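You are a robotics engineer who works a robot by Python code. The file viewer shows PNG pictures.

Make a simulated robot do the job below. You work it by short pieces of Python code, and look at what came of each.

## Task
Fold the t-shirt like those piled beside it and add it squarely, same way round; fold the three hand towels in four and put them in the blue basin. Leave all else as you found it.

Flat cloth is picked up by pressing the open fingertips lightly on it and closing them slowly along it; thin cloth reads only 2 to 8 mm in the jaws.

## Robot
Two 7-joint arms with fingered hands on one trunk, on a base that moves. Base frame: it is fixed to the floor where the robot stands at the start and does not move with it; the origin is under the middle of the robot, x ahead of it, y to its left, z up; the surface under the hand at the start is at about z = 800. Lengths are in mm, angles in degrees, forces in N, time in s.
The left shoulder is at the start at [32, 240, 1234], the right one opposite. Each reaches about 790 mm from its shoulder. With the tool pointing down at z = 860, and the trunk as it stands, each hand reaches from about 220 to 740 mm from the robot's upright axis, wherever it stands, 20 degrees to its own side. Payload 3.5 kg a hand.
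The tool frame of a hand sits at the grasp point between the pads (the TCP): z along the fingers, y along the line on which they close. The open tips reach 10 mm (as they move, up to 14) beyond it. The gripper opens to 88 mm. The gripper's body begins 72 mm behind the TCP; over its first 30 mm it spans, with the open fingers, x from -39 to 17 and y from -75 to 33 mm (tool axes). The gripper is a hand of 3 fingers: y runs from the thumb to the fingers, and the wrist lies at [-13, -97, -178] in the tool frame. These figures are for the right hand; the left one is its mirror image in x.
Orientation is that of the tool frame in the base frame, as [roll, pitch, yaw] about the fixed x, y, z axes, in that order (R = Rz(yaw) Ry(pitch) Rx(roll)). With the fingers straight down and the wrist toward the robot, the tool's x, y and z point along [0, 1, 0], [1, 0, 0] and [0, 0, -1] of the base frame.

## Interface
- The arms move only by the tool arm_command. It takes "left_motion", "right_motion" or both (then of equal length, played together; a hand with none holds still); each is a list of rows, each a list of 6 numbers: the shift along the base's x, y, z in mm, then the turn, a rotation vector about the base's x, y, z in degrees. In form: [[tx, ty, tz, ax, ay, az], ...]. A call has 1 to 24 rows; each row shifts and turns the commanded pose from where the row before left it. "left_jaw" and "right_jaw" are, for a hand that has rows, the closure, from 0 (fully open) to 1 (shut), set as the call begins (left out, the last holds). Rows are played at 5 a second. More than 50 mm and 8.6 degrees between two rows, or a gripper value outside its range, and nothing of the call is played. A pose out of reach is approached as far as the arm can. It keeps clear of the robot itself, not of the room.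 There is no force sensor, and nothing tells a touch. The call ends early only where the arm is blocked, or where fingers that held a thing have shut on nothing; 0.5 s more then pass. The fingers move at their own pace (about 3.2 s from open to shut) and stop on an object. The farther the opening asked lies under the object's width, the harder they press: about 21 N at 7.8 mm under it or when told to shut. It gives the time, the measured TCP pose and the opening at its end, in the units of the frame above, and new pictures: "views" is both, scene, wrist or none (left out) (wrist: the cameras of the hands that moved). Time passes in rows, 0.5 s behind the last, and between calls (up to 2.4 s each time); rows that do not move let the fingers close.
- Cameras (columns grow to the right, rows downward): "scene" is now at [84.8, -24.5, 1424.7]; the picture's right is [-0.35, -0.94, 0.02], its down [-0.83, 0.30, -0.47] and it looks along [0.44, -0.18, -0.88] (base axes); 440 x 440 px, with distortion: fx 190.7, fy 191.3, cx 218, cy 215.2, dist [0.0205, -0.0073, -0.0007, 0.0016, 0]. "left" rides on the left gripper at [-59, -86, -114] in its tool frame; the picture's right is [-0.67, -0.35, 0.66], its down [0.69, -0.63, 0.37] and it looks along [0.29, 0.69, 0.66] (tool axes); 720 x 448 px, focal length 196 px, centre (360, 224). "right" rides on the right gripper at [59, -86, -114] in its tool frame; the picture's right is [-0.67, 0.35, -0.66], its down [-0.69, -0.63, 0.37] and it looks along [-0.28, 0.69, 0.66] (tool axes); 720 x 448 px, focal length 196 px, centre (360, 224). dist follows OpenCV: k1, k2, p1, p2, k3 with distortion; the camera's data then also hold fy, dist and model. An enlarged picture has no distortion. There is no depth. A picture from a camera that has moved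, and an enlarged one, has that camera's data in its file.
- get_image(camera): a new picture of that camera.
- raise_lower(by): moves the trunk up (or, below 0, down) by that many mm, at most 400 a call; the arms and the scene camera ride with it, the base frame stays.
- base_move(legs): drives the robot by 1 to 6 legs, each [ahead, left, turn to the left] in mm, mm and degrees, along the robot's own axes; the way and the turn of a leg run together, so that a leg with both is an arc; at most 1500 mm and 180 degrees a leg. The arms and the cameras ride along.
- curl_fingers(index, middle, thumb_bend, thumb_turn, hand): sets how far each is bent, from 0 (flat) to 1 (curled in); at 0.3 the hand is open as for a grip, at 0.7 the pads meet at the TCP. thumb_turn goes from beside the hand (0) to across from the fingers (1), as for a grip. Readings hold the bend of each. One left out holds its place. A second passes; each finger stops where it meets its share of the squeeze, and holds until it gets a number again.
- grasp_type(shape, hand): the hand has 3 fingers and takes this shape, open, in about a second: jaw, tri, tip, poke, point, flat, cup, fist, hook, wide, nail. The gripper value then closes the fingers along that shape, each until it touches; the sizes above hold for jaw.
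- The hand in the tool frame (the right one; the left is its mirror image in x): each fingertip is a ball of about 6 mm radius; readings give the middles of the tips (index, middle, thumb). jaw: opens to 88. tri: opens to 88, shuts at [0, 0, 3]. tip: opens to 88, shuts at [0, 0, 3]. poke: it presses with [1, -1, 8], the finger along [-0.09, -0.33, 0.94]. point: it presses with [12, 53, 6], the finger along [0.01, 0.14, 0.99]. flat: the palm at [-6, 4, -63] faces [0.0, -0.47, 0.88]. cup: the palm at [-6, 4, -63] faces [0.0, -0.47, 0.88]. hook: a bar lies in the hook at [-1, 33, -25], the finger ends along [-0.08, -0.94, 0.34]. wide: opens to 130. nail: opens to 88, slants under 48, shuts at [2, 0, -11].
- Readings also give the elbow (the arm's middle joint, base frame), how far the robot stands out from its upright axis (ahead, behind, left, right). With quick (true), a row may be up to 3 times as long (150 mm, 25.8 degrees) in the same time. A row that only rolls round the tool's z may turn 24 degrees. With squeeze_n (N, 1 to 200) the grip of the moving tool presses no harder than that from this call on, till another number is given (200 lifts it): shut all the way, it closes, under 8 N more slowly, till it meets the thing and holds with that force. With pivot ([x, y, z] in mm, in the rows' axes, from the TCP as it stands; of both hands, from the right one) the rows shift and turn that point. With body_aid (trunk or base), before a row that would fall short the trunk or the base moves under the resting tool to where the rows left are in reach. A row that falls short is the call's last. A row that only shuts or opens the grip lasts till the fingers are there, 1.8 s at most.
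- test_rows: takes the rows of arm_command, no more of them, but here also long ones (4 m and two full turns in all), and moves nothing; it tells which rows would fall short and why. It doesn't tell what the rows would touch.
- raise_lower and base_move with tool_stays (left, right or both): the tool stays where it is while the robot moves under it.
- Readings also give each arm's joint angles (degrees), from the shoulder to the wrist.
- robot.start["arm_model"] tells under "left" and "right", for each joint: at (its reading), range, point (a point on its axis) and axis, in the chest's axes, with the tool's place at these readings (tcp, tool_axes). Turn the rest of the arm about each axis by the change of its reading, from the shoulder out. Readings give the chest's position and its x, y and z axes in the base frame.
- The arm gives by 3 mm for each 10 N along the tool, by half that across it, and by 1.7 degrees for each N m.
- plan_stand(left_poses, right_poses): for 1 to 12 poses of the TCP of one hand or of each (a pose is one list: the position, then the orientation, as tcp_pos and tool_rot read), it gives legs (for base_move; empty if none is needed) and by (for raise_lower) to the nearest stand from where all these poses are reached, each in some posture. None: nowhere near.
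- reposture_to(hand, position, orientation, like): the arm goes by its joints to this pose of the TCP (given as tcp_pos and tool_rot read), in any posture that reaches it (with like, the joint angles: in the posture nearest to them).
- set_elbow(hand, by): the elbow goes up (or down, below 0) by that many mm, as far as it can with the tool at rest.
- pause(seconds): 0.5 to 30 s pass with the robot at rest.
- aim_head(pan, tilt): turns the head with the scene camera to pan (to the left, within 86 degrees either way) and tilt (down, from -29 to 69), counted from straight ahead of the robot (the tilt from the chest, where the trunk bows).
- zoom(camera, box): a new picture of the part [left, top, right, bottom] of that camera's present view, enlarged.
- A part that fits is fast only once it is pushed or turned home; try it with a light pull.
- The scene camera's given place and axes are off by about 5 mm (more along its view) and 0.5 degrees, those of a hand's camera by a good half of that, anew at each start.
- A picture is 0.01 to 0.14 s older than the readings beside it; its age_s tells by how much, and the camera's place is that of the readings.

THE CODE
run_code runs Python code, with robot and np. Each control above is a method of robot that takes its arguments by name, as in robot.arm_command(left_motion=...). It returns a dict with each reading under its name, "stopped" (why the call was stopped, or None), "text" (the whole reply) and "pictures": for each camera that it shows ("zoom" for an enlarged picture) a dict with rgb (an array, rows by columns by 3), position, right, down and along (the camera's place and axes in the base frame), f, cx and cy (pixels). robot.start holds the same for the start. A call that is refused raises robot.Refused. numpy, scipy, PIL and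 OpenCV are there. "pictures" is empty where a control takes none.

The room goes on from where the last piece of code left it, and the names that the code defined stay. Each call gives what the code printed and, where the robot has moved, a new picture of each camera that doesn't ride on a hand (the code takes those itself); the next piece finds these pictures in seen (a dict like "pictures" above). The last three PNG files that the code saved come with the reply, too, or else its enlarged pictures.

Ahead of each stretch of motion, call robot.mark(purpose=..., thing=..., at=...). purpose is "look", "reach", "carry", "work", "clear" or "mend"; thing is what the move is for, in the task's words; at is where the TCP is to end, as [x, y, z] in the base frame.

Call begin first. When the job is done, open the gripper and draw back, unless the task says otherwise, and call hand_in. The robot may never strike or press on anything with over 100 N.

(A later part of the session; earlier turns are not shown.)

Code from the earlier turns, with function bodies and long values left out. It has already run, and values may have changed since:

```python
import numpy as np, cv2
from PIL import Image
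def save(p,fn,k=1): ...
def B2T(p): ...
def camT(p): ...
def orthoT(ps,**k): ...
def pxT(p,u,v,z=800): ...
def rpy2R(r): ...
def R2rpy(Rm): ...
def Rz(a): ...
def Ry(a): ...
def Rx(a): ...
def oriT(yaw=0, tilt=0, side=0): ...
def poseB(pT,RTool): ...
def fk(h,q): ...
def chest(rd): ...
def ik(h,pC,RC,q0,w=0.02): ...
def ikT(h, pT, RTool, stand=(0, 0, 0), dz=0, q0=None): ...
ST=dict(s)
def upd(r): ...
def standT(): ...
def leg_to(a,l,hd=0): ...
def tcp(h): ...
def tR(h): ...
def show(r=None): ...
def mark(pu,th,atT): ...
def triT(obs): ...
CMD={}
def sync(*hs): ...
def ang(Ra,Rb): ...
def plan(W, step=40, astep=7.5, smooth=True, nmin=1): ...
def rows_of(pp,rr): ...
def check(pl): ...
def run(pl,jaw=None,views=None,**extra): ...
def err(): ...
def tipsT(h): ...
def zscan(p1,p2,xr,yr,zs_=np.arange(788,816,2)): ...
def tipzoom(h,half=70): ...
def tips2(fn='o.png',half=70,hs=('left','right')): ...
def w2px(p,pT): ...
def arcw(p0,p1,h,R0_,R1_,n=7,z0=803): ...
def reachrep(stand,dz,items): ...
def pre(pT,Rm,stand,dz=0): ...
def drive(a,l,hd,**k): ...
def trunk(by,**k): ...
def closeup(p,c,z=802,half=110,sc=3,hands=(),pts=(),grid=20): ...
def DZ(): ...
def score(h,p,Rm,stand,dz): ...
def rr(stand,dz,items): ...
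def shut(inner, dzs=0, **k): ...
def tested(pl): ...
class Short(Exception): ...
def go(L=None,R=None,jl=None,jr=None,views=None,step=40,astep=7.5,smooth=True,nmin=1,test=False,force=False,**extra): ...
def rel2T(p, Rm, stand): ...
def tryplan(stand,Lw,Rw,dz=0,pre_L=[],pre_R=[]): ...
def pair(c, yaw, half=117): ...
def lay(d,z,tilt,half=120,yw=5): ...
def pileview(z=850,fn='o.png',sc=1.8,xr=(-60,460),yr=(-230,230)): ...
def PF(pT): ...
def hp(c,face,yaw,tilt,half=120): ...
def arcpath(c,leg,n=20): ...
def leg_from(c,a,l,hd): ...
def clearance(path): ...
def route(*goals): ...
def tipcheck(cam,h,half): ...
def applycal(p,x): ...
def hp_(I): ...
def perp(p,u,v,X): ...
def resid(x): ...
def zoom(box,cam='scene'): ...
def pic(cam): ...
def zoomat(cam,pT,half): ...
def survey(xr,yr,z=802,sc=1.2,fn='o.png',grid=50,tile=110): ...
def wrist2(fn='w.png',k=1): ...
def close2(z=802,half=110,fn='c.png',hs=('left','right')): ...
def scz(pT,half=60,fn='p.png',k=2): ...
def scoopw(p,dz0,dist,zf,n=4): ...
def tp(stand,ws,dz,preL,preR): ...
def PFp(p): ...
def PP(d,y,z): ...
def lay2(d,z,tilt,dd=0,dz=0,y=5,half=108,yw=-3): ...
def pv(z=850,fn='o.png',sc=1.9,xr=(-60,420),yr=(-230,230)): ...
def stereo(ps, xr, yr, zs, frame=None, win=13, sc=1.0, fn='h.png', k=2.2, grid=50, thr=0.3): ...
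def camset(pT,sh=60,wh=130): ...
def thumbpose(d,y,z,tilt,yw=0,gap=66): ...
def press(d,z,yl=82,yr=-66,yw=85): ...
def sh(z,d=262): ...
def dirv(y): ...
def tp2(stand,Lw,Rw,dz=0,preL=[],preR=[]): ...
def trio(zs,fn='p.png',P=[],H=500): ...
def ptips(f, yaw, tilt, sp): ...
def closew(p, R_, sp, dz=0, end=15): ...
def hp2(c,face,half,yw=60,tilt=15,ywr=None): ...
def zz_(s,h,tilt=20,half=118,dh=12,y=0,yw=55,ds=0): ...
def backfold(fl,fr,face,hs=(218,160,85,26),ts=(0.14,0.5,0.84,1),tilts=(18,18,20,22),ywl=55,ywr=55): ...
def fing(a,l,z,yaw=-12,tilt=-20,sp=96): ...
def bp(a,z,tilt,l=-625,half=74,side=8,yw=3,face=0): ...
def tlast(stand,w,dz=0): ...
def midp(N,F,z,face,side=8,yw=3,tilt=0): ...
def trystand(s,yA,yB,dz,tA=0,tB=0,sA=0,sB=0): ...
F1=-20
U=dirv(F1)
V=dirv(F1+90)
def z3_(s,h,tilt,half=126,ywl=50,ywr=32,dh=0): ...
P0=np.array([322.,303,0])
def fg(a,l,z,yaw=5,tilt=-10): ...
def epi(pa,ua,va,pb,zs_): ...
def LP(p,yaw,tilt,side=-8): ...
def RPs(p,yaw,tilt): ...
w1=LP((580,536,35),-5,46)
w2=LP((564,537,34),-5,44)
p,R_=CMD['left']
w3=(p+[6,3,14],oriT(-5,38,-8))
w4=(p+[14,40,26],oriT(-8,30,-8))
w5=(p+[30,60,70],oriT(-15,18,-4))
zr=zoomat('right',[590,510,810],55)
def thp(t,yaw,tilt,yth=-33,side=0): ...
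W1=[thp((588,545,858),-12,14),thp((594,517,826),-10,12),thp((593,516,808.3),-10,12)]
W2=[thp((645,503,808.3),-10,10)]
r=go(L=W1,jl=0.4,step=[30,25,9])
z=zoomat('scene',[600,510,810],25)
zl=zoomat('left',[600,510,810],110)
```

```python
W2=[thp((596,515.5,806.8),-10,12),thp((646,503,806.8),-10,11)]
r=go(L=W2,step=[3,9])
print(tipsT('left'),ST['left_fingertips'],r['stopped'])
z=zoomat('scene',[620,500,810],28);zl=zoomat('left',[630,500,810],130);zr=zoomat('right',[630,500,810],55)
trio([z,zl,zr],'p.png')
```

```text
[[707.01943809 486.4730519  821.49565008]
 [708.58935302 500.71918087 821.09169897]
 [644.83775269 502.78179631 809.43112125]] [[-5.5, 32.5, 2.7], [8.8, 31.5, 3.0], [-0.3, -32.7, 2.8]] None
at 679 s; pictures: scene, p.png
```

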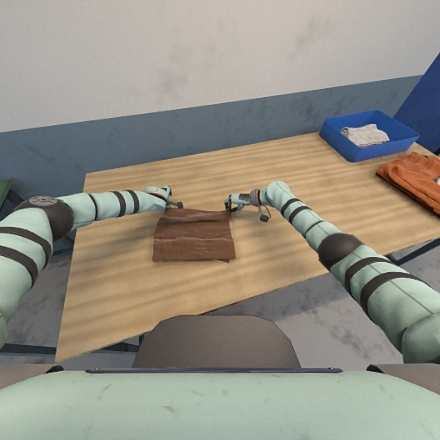

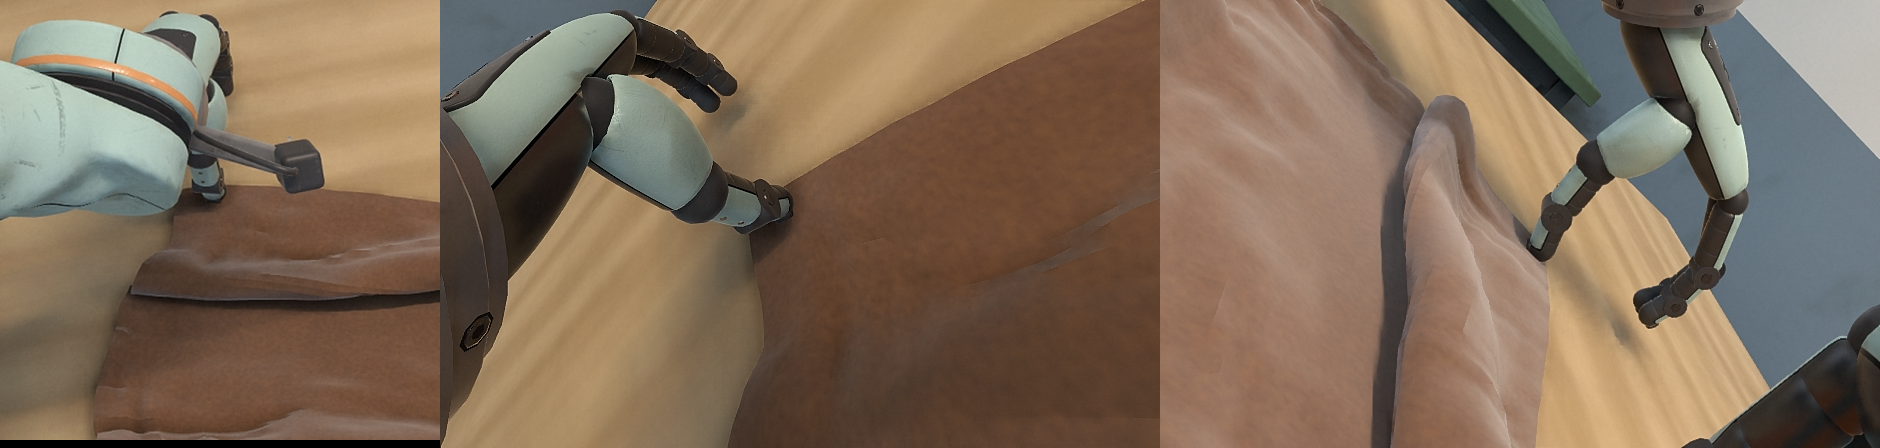

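```python
orthoT([pic('left'),zl],xr=(540,720),yr=(420,600),z=803,sc=3.6,grid=20,fn='a.png')
orthoT([pic('scene'),z],xr=(540,720),yr=(420,600),z=803,sc=3.6,grid=20,fn='b.png')
Image.fromarray(np.hstack([np.array(Image.open(f).convert('RGB')) for f in('a.png','b.png')])).save('c.png')
import os;os.remove('a.png');os.remove('b.png')
```

```text
at 679 s; pictures: c.png
```

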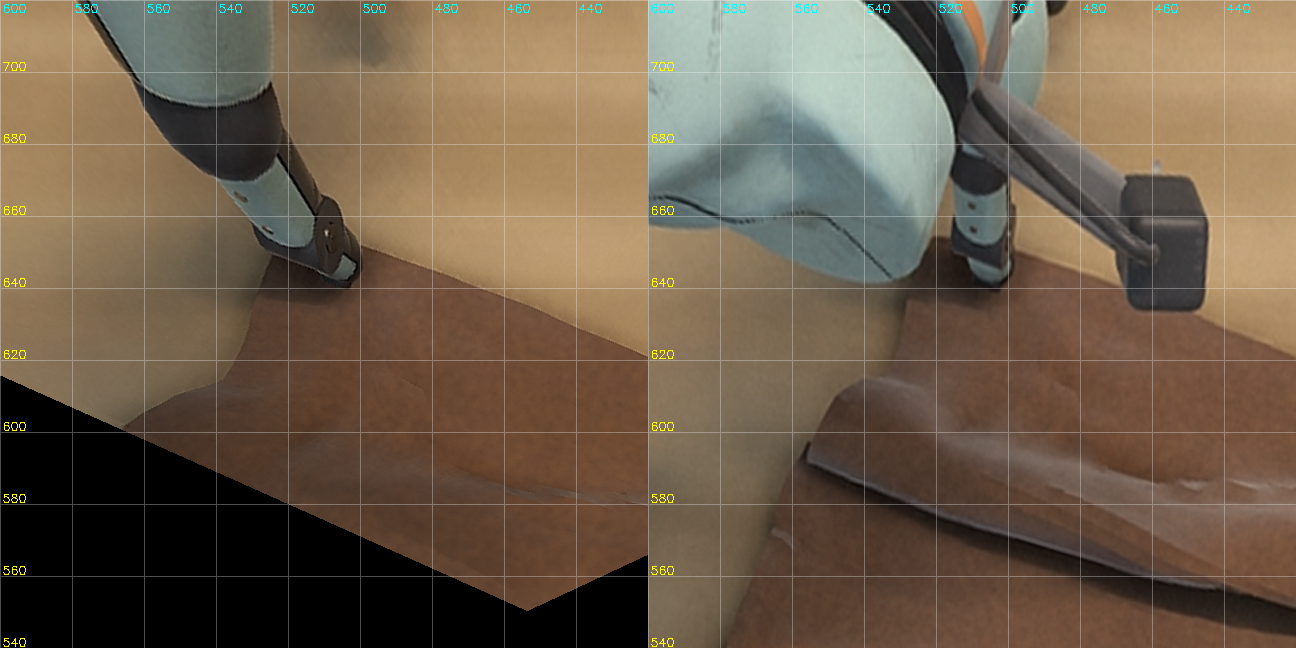

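```python
W=[thp((643,503.5,819),-9,9,-31),thp((624,511,820),-6,1,-28),thp((619.5,512.5,807.2),-5,-2,-27.5)]
mark('reach','brown hand towel',W[-1][0])
r=go(L=W,jl=0.5,step=[10,14,7])
print(tipsT('left'),ST['left_fingertips'],r['stopped'],tcp('left'),CMD['left'][0])
z=zoomat('scene',[630,500,810],22);zl=zoomat('left',[640,505,810],80);zr=zoomat('right',[640,510,815],40)
trio([z,zl,zr],'p.png')
```

```text
[[671.89388332 502.09319343 806.33997603]
 [674.72724884 516.79811173 807.5388995 ]
 [616.59962715 512.63938857 810.11661511]] [[-5.7, 27.0, 3.5], [9.2, 28.5, 2.3], [0.0, -29.1, 1.7]] None [645.63012886 510.09715419 810.8       ] [646.94819908 510.09859375 808.23904549]
at 681 s; pictures: scene, p.png
```

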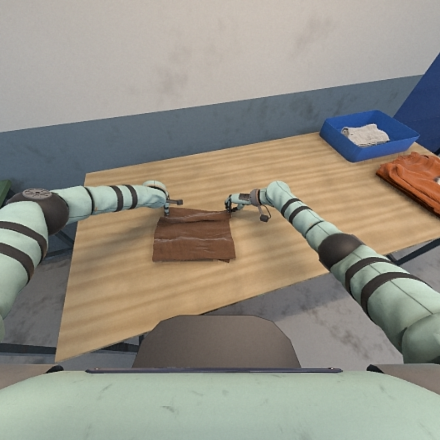

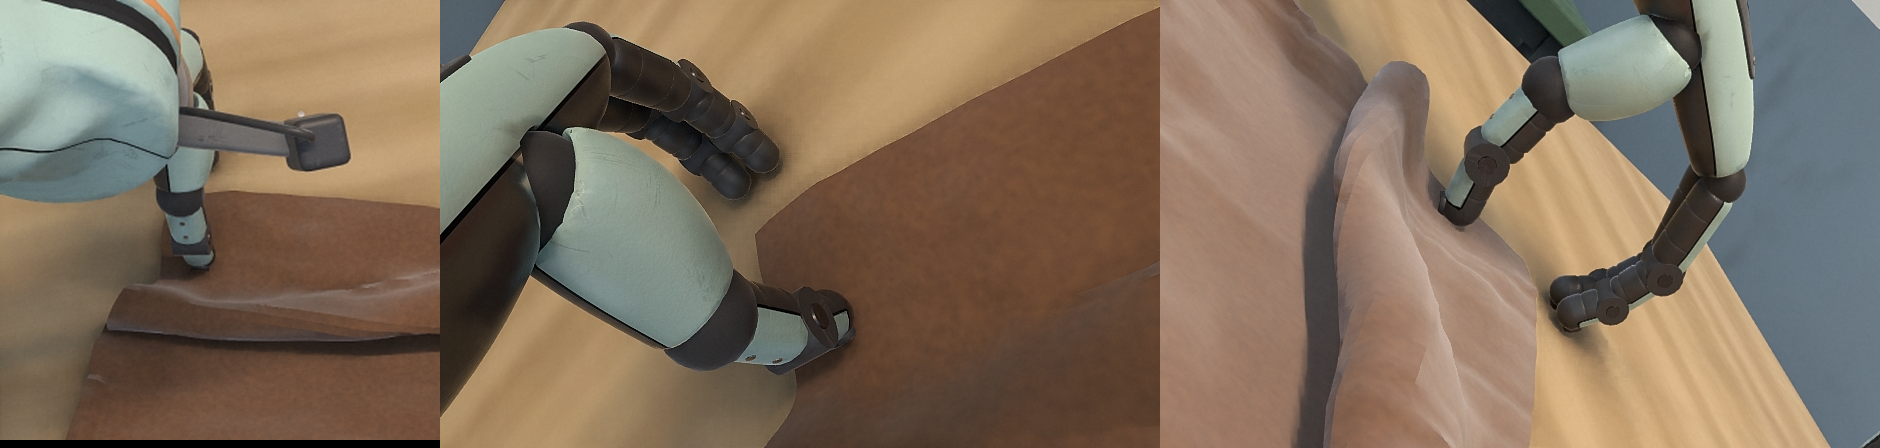

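```python
r=shut({'left':-1})
print(ST['left_finger_gap'],tipsT('left'),r['stopped'],tcp('left'))
z=zoomat('scene',[630,500,810],22);zl=zoomat('left',[628,508,815],70);zr=zoomat('right',[628,510,815],35)
trio([z,zl,zr],'p.png')
```

```text
0.0 [[628.23570358 505.51624193 808.07868766]
 [629.88983585 519.82826233 807.41542401]
 [615.58587407 513.06687978 809.16481915]] None [625.88297896 511.2329671  812.4       ]
at 683 s; pictures: scene, p.png
```

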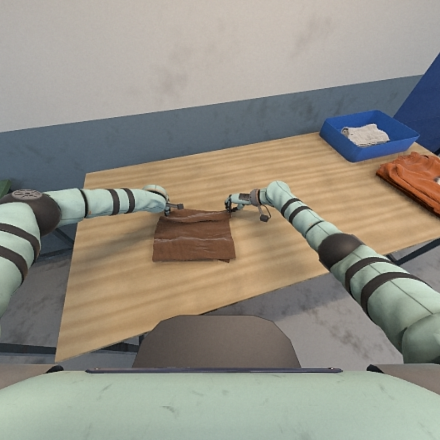

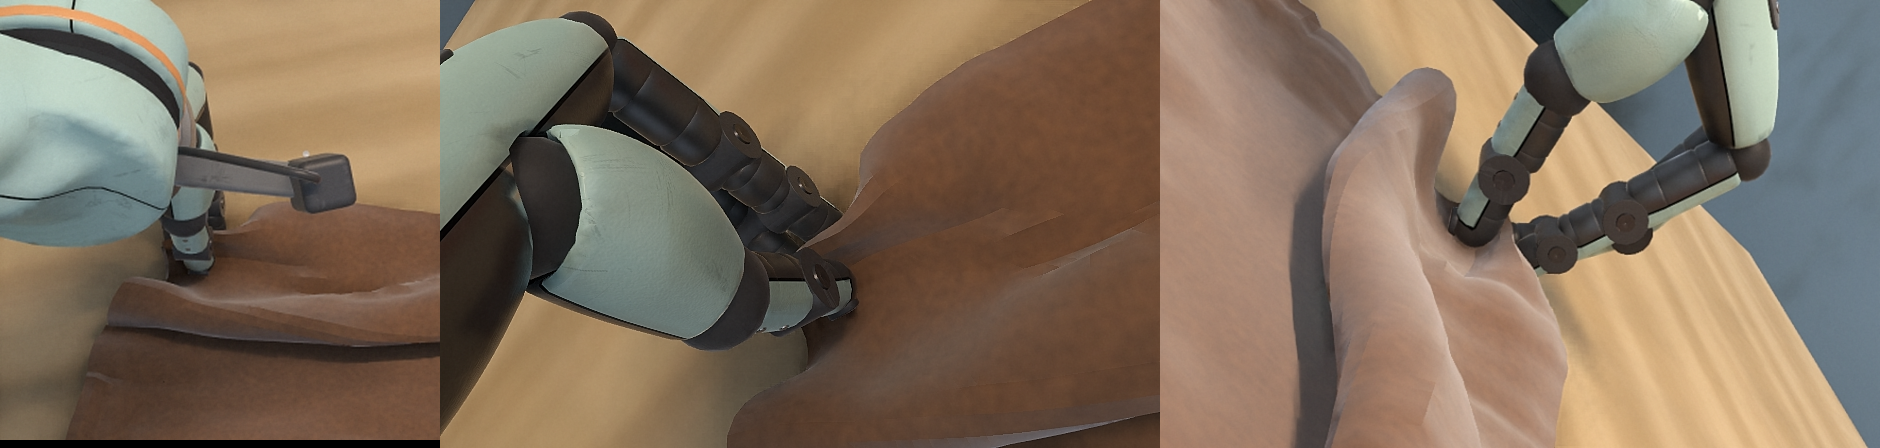

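```python
print(F1,P0,U,V,DZ())
S1=(-123,367,-10)
for ywl,ywr,tl in [(12,58,1),(20,58,1),(12,50,1),(12,58,0.6)]:
    zz=[z3_(-25,485,30*tl,124,ywl,ywr),z3_(-20,455,28*tl,124,ywl,ywr),z3_(38,426,26*tl,124,ywl,ywr),z3_(128,356,22,124,ywl,ywr),z3_(226,260,20,124,ywl,ywr)]
    a,b=pair([550,400,950],-16,124)
    tp2(S1,[q[0] for q in zz],[q[1] for q in zz],preL=[(a,oriT(-15,8))],preR=[(b,oriT(52,22))])
print(pre(zz[0][0][0],zz[0][0][1],S1)[0],pre(zz[0][1][0],zz[0][1][1],S1)[0],route(S1))
```

```text
-20 [322. 303.   0.] [ 0.93969262 -0.34202014  0.        ] [0.34202014 0.93969262 0.        ] 5.2999999999999545
(-123, 367, -10) 0 24 OK
(-123, 367, -10) 0 24 OK
(-123, 367, -10) 0 24 OK
(-123, 367, -10) 0 24 OK
[ 475.9259562   494.49659588 1285.        ] [ 365.26889855  272.5528742  1285.        ] ([[-100.28938159752803, -146.27823641002053, 6.5]], (158, 22))
at 683 s; pictures: scene
```

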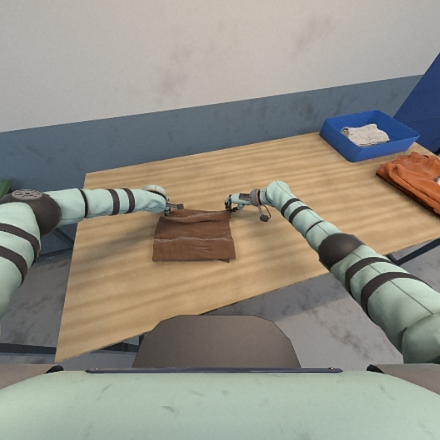

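```python
Ls=[(np.array([620,509,835.]),oriT(-7,1)),(np.array([590,507,920.]),oriT(-14,10))]
Rs=[(np.array([545,270,848.]),oriT(56,22)),(np.array([515,272,920.]),oriT(52,22))]
mark('work','brown hand towel',Ls[-1][0])
r=go(L=Ls,R=Rs,step=[10,22])
print(ST['left_finger_gap'],ST['right_finger_gap'],tipsT('left'),r['stopped'])
p_=tcp('left')
z=zoomat('scene',p_+[0,-40,-20],40);zl=zoomat('left',p_,70);zr=zoomat('right',p_,35)
trio([z,zl,zr],'p.png')
```

```text
0.0 0.0 [[588.87817792 501.55516525 918.89817688]
 [592.87746264 517.26167342 917.58618485]
 [580.16356742 511.53146456 917.08461244]] None
at 685 s; pictures: scene, p.png
```

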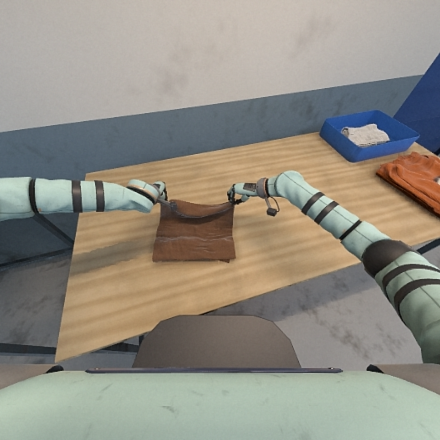

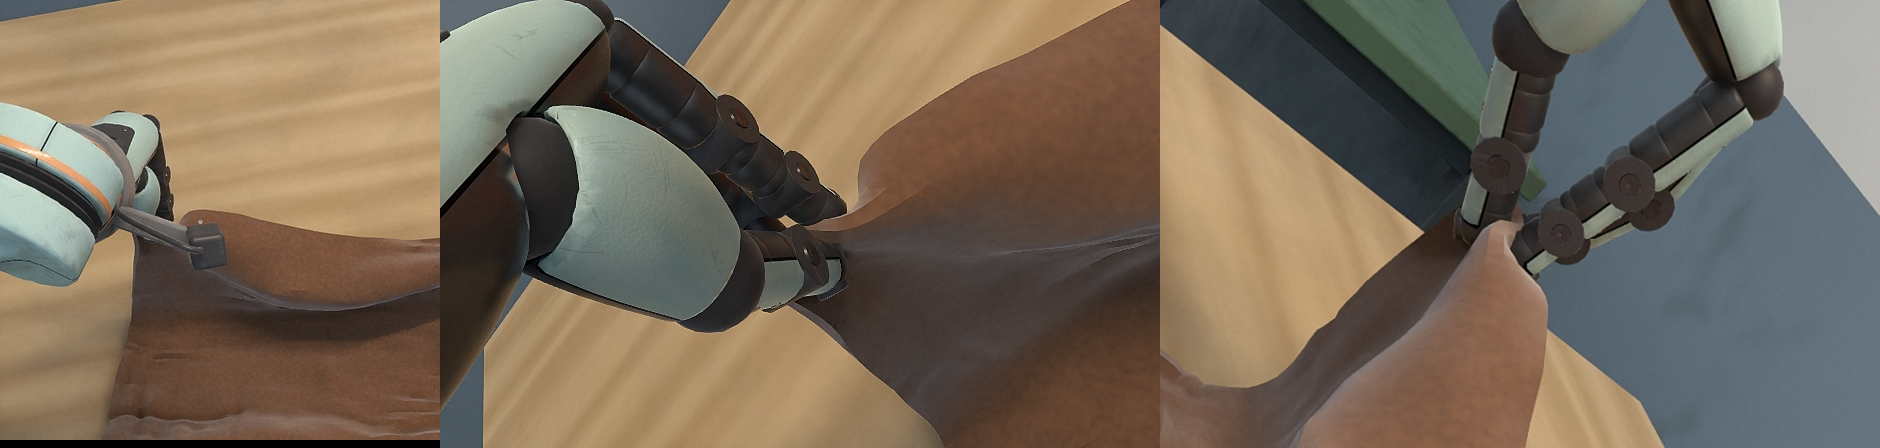

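```python
q=z3_(-25,485,24,126,12,58)
eL=pre(q[0][0],q[0][1],S1);eR=pre(q[1][0],q[1][1],S1)
Ls=[(np.array([520,505,1080.]),oriT(-25,15)),eL]
Rs=[(np.array([432,270,1080.]),oriT(42,22)),eR]
mark('work','brown hand towel',eL[0])
r=go(L=Ls,R=Rs,step=28)
print(ST['left_finger_gap'],ST['right_finger_gap'],tcp('left'),tcp('right'),r['stopped'])
z=zoomat('scene',[420,385,1080],130);save(z,'s.png',1.6)
wrist2('w.png',1.2);
```

```text
0.0 0.0 [ 476.41750974  496.1626814  1286.9       ] [ 362.67953443  270.35009767 1286.4       ] None
at 689 s; pictures: scene, s.png, w.png
```

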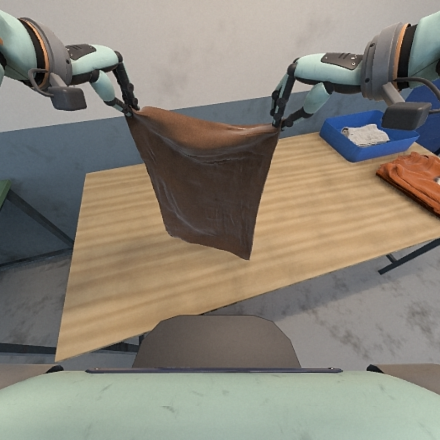

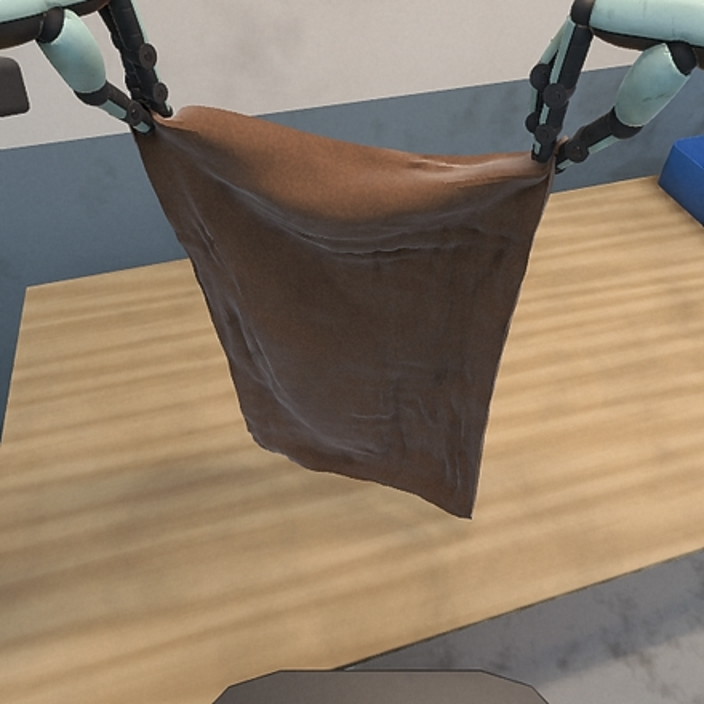

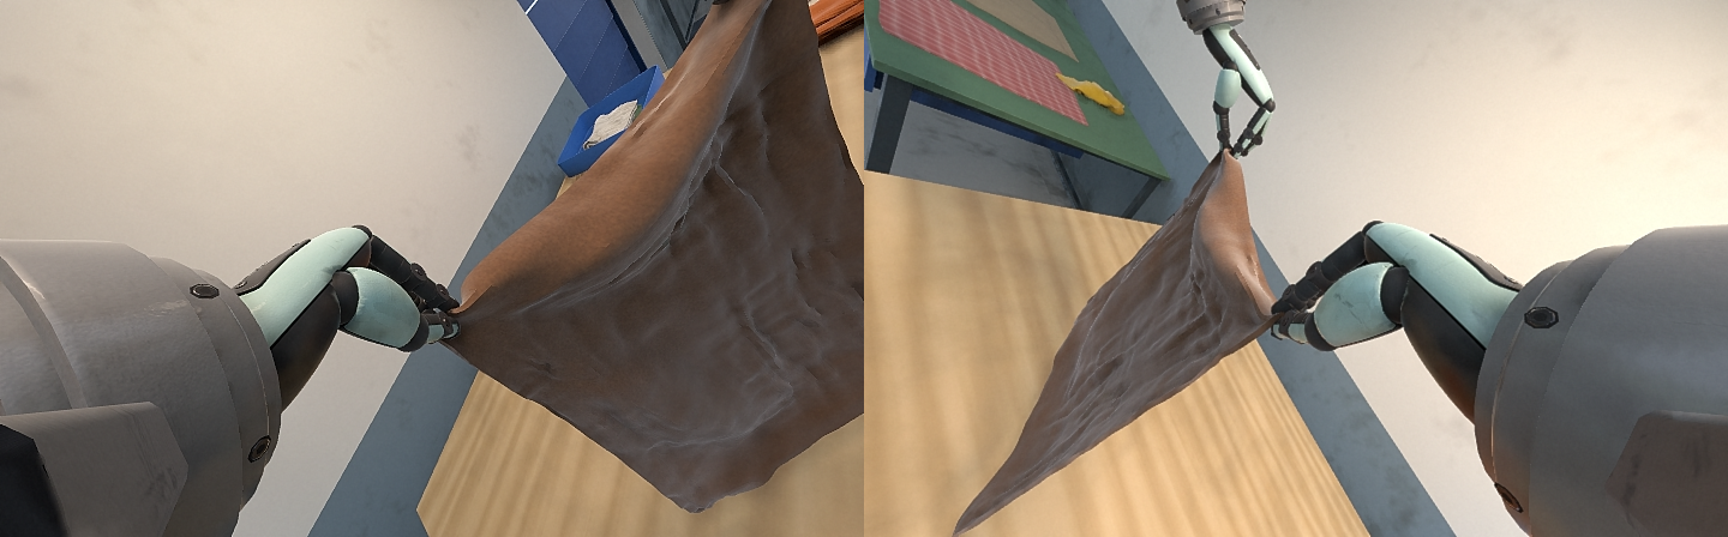

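```python
zA=[zoomat('scene',[440,390,850],55),zoomat('left',[480,490,860],70),zoomat('right',[420,400,850],130)]
trio(zA,'p.png')
pl=pic('left');pr=pic('right')
print(triT([(z,471/1.6,518/1.6),(pr,(955-864)/1.2,533/1.2)]))
print(triT([(z,254/1.6,440/1.6),(pl,697/1.2,512/1.2)]))
```

```text
(array([307.8, 283.5, 877.9]), [array([-0.5, -0.4]), array([-1.4,  1.4])])
(array([463.2, 510.7, 908.6]), [array([-2.1,  1.3]), array([-1.3, -4.8])])
at 690 s; pictures: p.png
```

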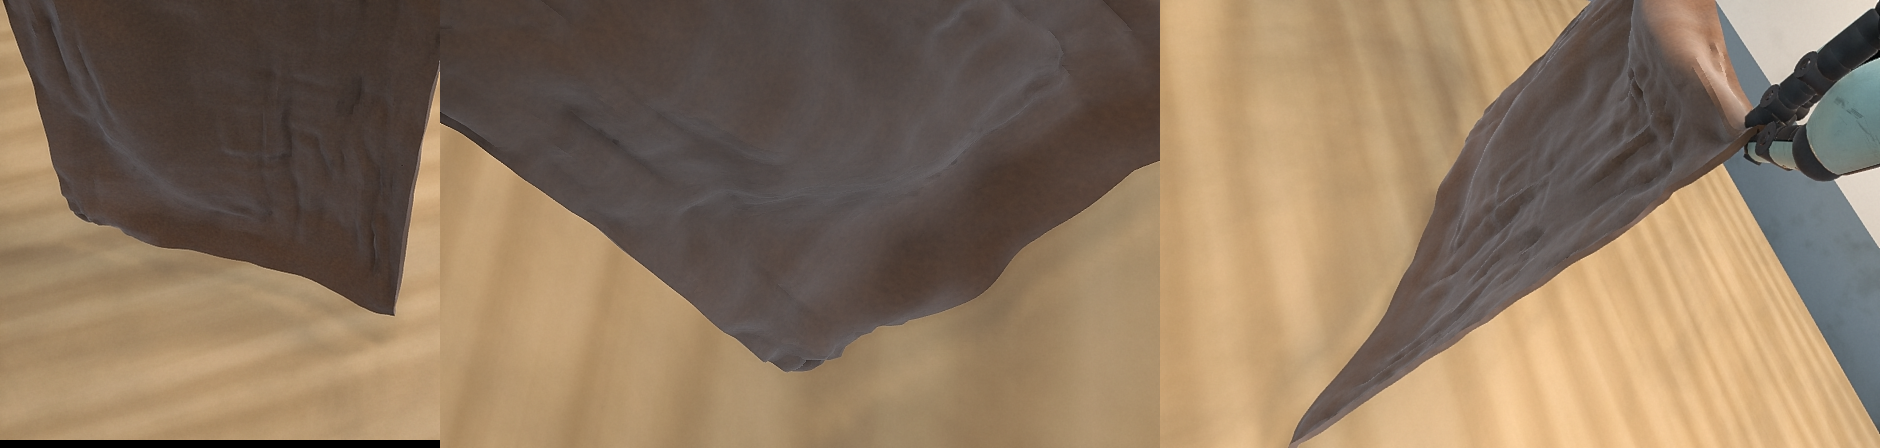

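```python
print(triT([(zA[0],395,315),(zA[2],1290-1160,446)]))
print(triT([(zA[0],82,218),(zA[1],803-440,370)]))
zB=[zoomat('scene',[463,510,908],18),zoomat('left',[463,510,905],30),zoomat('right',[463,500,908],35)]
for q in zB: q['rgb']=np.clip((q['rgb']/255.)**0.6*255,0,255).astype(np.uint8)
trio(zB,'p.png',P=[[463,510,908]])
```

```text
(array([308.8, 281.4, 866.4]), [array([-1.6, -1.5]), array([-3.6,  3.6])])
(array([482.2, 511.4, 846.3]), [array([-0.5,  0.3]), array([-0.5, -1.5])])
at 690 s; pictures: p.png
```

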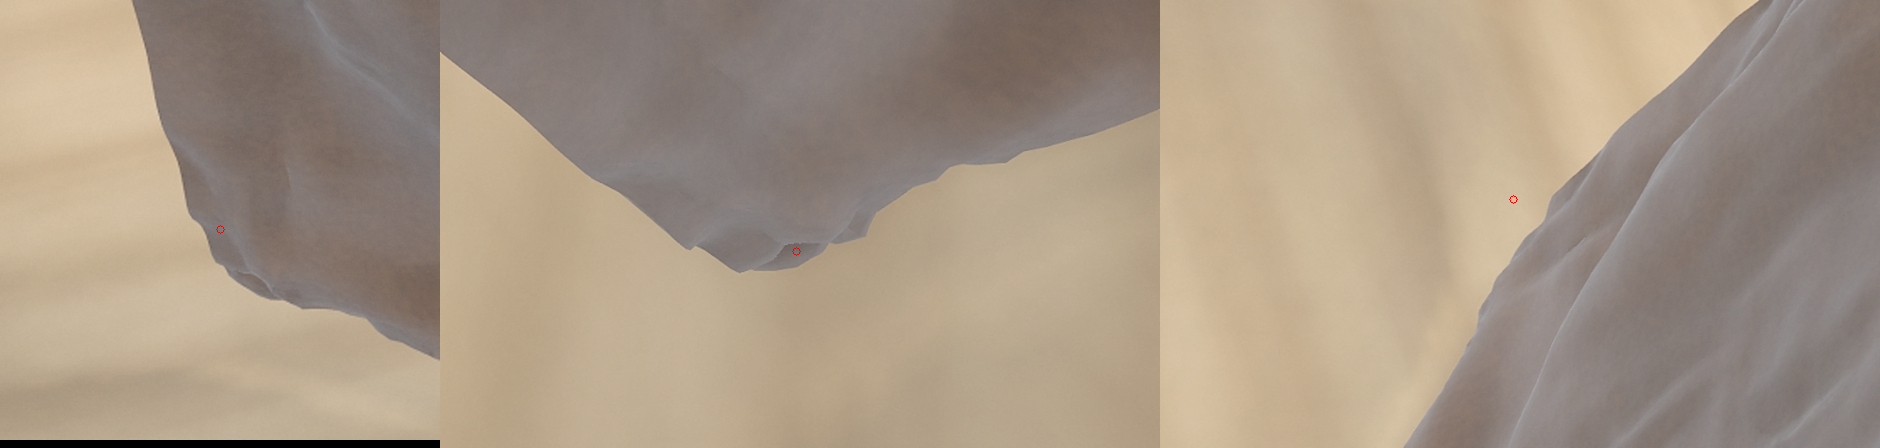

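```python
legs,cl=route(S1);print(legs,cl)
c=P0+U*(-25)
mark('carry','brown hand towel',np.r_[c[:2],1285])
r=upd(robot.base_move(legs=legs));sync();print(r['stopped'],standT(),tcp('left'),tcp('right'))
z=zoomat('scene',[300,310,1080],130);save(z,'s.png',1.4)
```

```text
[[-100.28938159752803, -146.27823641002053, 6.5]] (158, 22)
None [-120.65246563  359.17682628  -10.2       ] [ 343.33642633  430.27850092 1285.2       ] [ 255.6638832   193.12425749 1285.7       ]
at 692 s; pictures: scene, s.png
```

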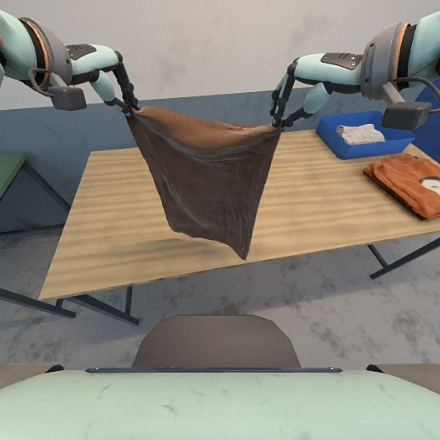

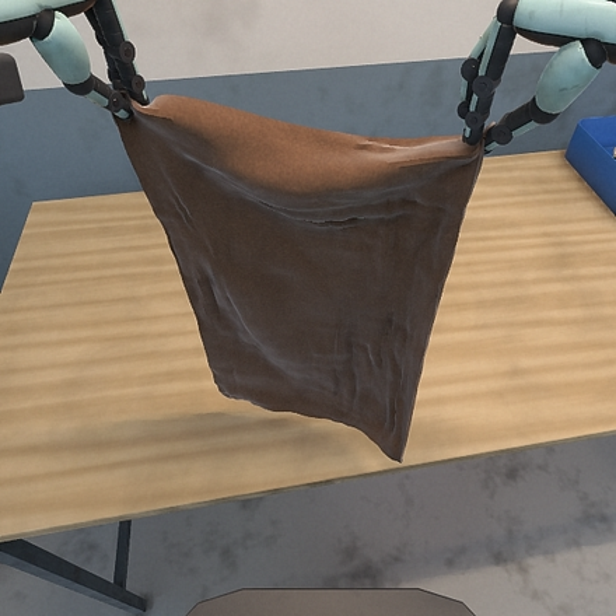

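```python
zz=[z3_(2,452,24,126,12,58),z3_(55,418,24,126,12,58),z3_(148,346,22,126,12,56),z3_(246,252,20,126,12,54)]
mark('work','brown hand towel',zz[-1][0][0])
r=go(L=[q[0] for q in zz],R=[q[1] for q in zz],step=22)
print(ST['left_finger_gap'],ST['right_finger_gap'],tcp('left'),tcp('right'),r['stopped'])
ps=survey((180,680),(20,560),z=802,sc=1.6)
wrist2('w.png',1.2);
```

```text
0.0 0.0 [ 593.49512348  334.24269387 1052.8       ] [ 508.17824736   96.82230584 1052.6       ] None
at 697 s; pictures: scene, o.png, w.png
```

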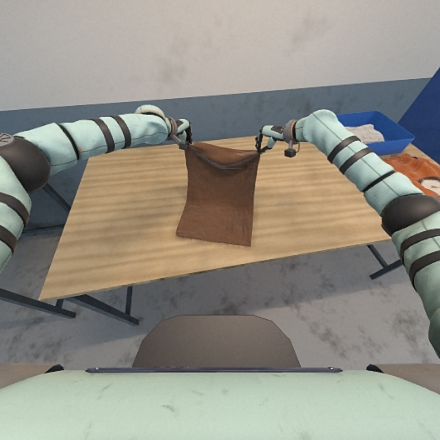

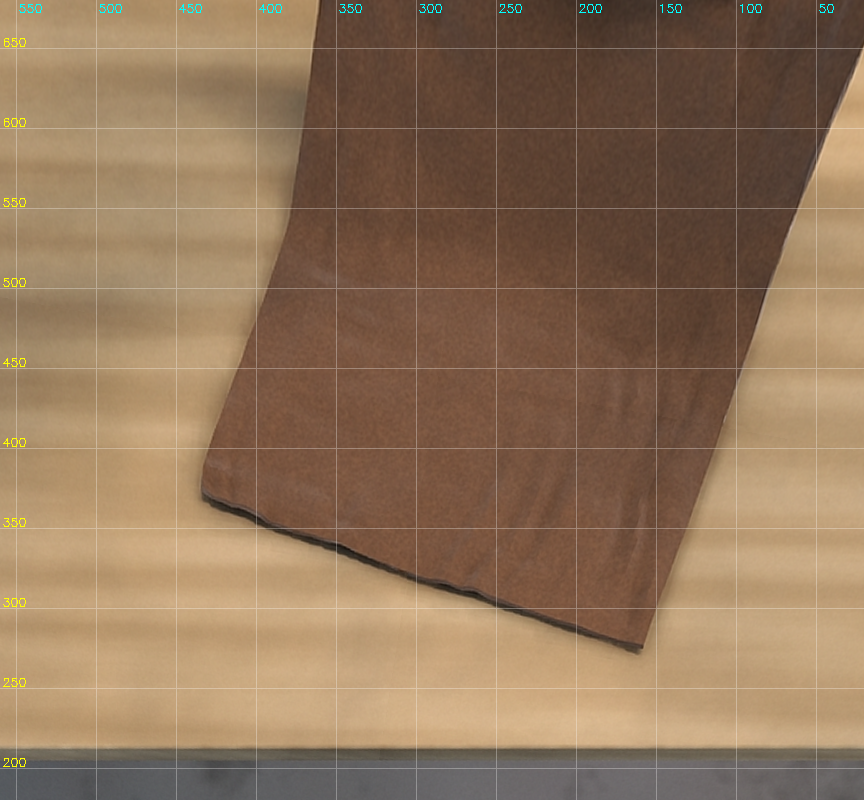

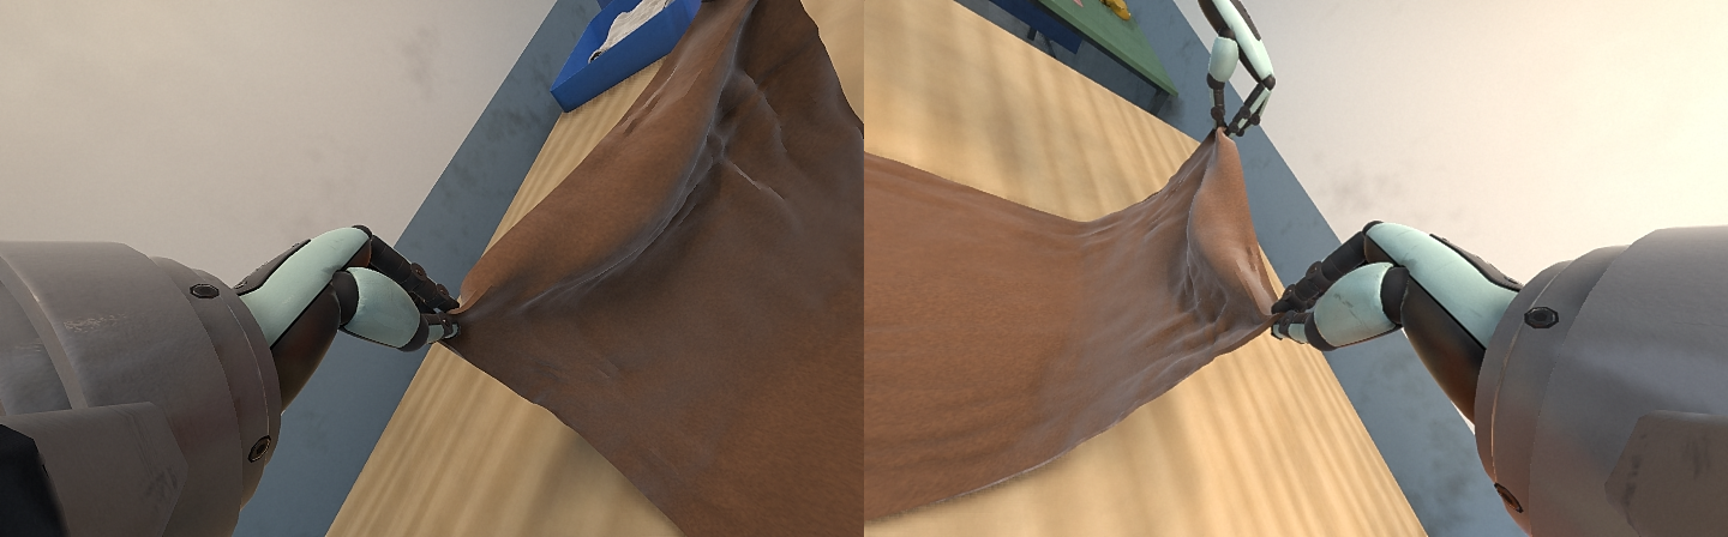

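```python
Cc=np.array([370,435.]);Dc=np.array([274,159.]);face=-19.2
u=dirv(face)[:2];v=dirv(face+90)[:2]
fl=Cc+26*u-22*v;fr=Dc+22*u+14*v
print(fl,fr,np.linalg.norm(fl-fr))
L,R=backfold(fl,fr,face,hs=(230,172,90,24),ywl=14,ywr=56)
mark('work','brown hand towel',L[-1][0])
r=go(L=L,R=R,step=22)
print(ST['left_finger_gap'],ST['right_finger_gap'],tcp('left'),tcp('right'),r['stopped'])
ps=survey((180,680),(20,560),z=806,sc=1.6)
zs=[zoomat('left',tcp('left'),100),zoomat('right',tcp('right'),100)]
trio(zs,'p.png')
```

```text
[387.3187194  405.67318704] [299.3804132  164.98620296] 256.24864878614926
0.0 0.0 [383.79798819 403.39073398 826.8       ] [296.0440628 162.0218284 824.9      ] None
at 701 s; pictures: scene, o.png, p.png
```

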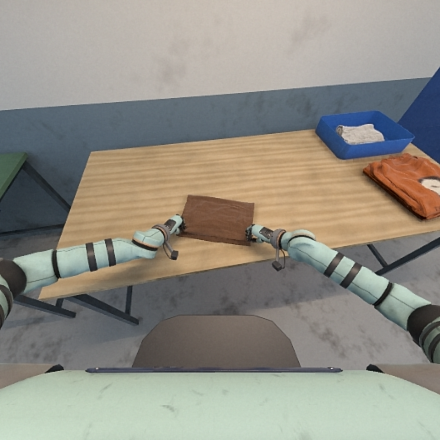

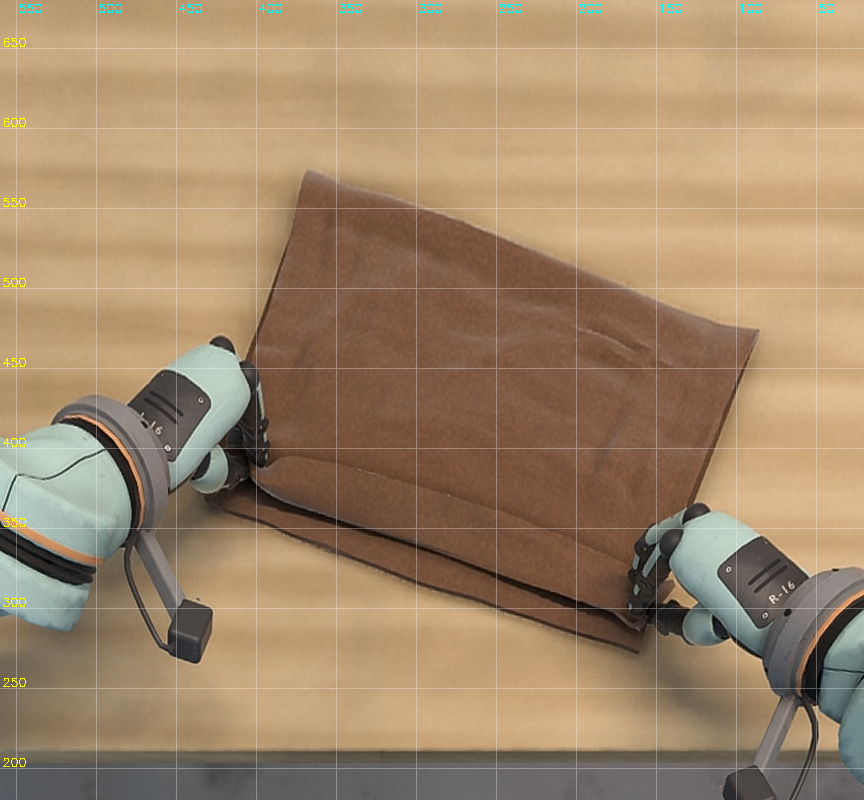

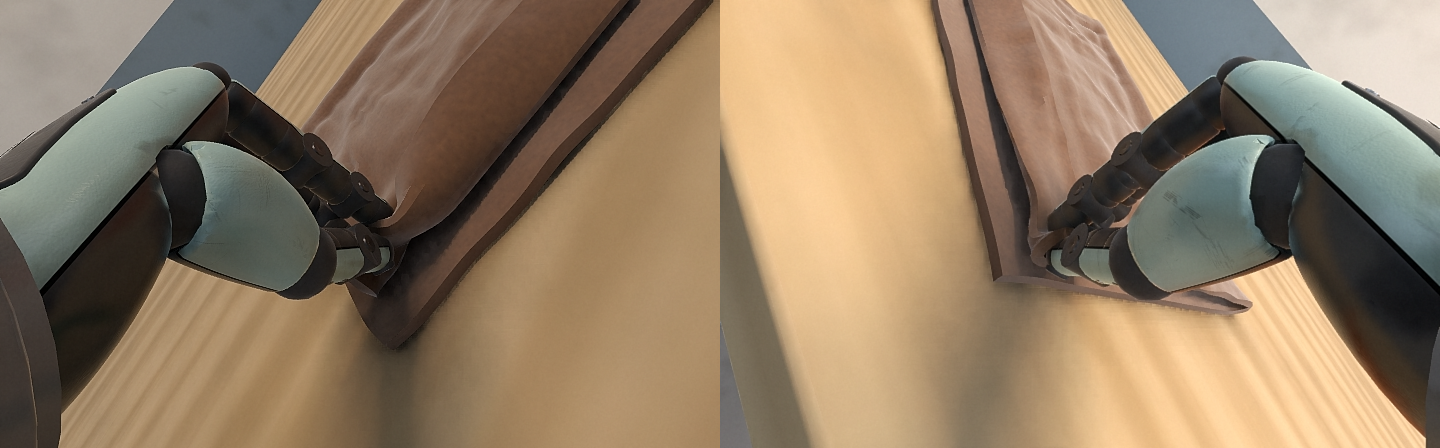

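```python
def lay(s,h,tilt,ds=-7):
    a=Cc+s*u-22*v;b=Dc+(s+ds)*u+14*v
    return (np.r_[a,800+h],oriT(face-14,tilt)),(np.r_[b,800+h],oriT(face+56,tilt))
Wq=[lay(75,95,21),lay(175,190,20),lay(250,228,20),lay(215,200,20),lay(120,112,22),lay(62,52,24),lay(29,23,26)]
mark('mend','brown hand towel',Wq[-1][0][0])
r=go(L=[q[0] for q in Wq],R=[q[1] for q in Wq],step=[28,28,24,22,24,20,14])
print(ST['left_finger_gap'],ST['right_finger_gap'],tcp('left'),tcp('right'),r['stopped'])
ps=survey((180,680),(20,560),z=806,sc=1.6)
zs=[zoomat('left',tcp('left'),100),zoomat('right',tcp('right'),100)]
trio(zs,'p.png')
```

```text
0.0 0.0 [386.77972192 402.61661256 825.        ] [296.16385512 162.81910489 823.9       ] None
at 707 s; pictures: scene, o.png, p.png
```

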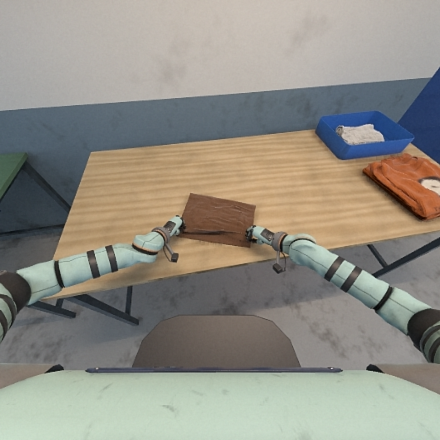

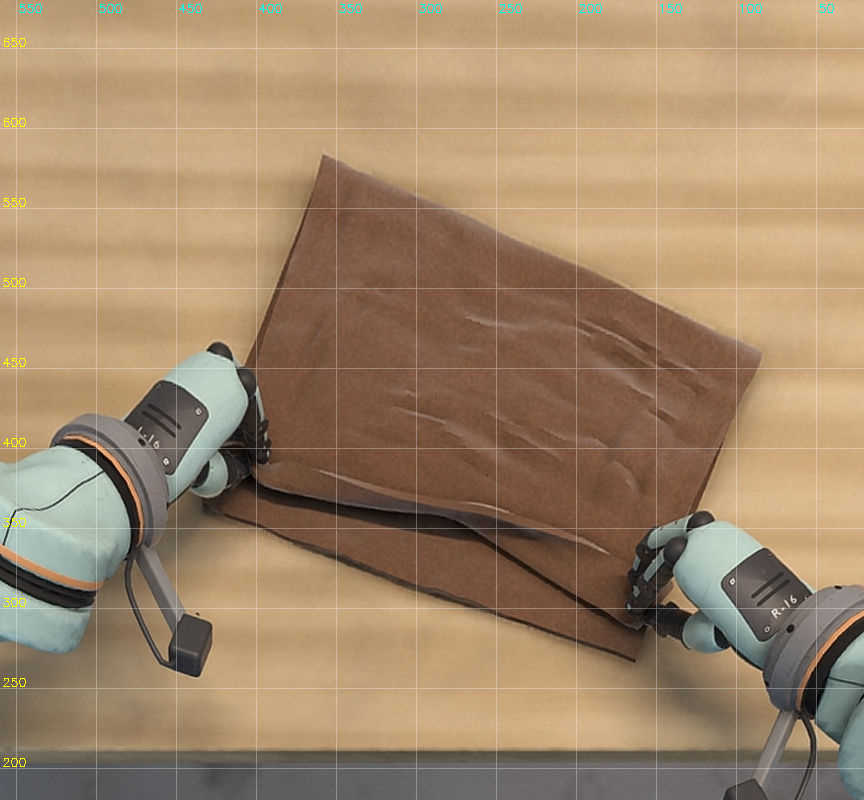

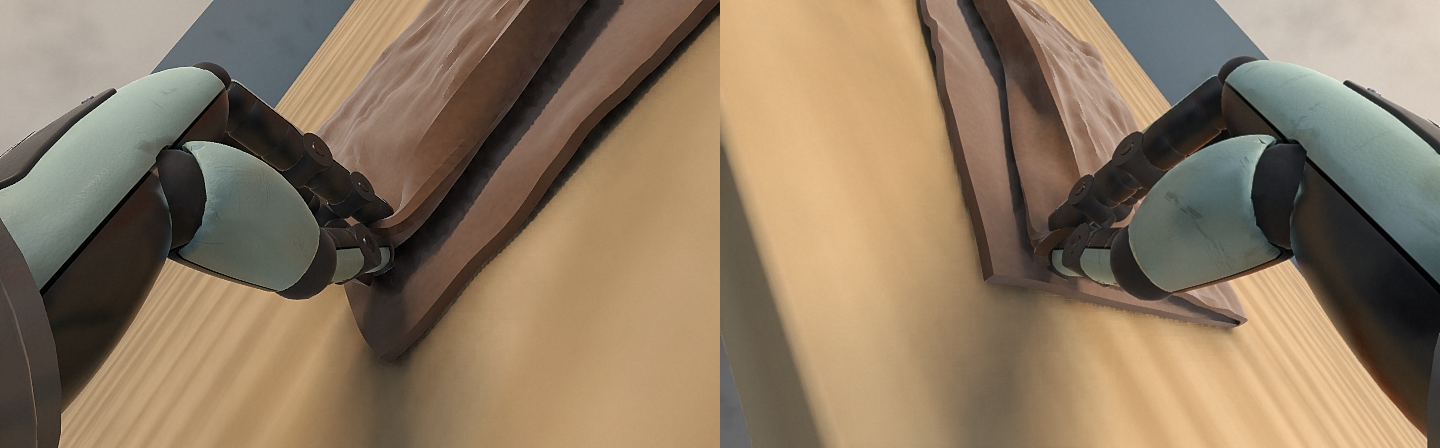

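```python
zs=[zoomat('scene',tcp('right')+[15,25,-5],22),zoomat('left',tcp('right')+[10,30,-5],45),zoomat('right',tcp('right')+[10,10,0],60)]
for q in zs:
    if q is not None: q['rgb']=np.clip((q['rgb']/255.)**0.7*255,0,255).astype(np.uint8)
trio(zs,'p.png')
zs2=[zoomat('scene',tcp('left')+[0,-25,-5],22),zoomat('left',tcp('left')+[0,-10,0],60),zoomat('right',tcp('left')+[0,-30,-5],45)]
for q in zs2:
    if q is not None: q['rgb']=np.clip((q['rgb']/255.)**0.7*255,0,255).astype(np.uint8)
trio(zs2,'q.png')
print(tipsT('right'),tipsT('left'))
```

```text
[[293.28254448 166.91951032 821.32226372]
 [303.82528208 161.45228309 821.91396497]
 [291.78917471 156.9371258  817.33079203]] [[385.80725307 397.060296   822.9332028 ]
 [395.09958411 410.3513077  821.74509841]
 [381.74668749 408.33629394 818.85721486]]
at 707 s; pictures: p.png, q.png
```

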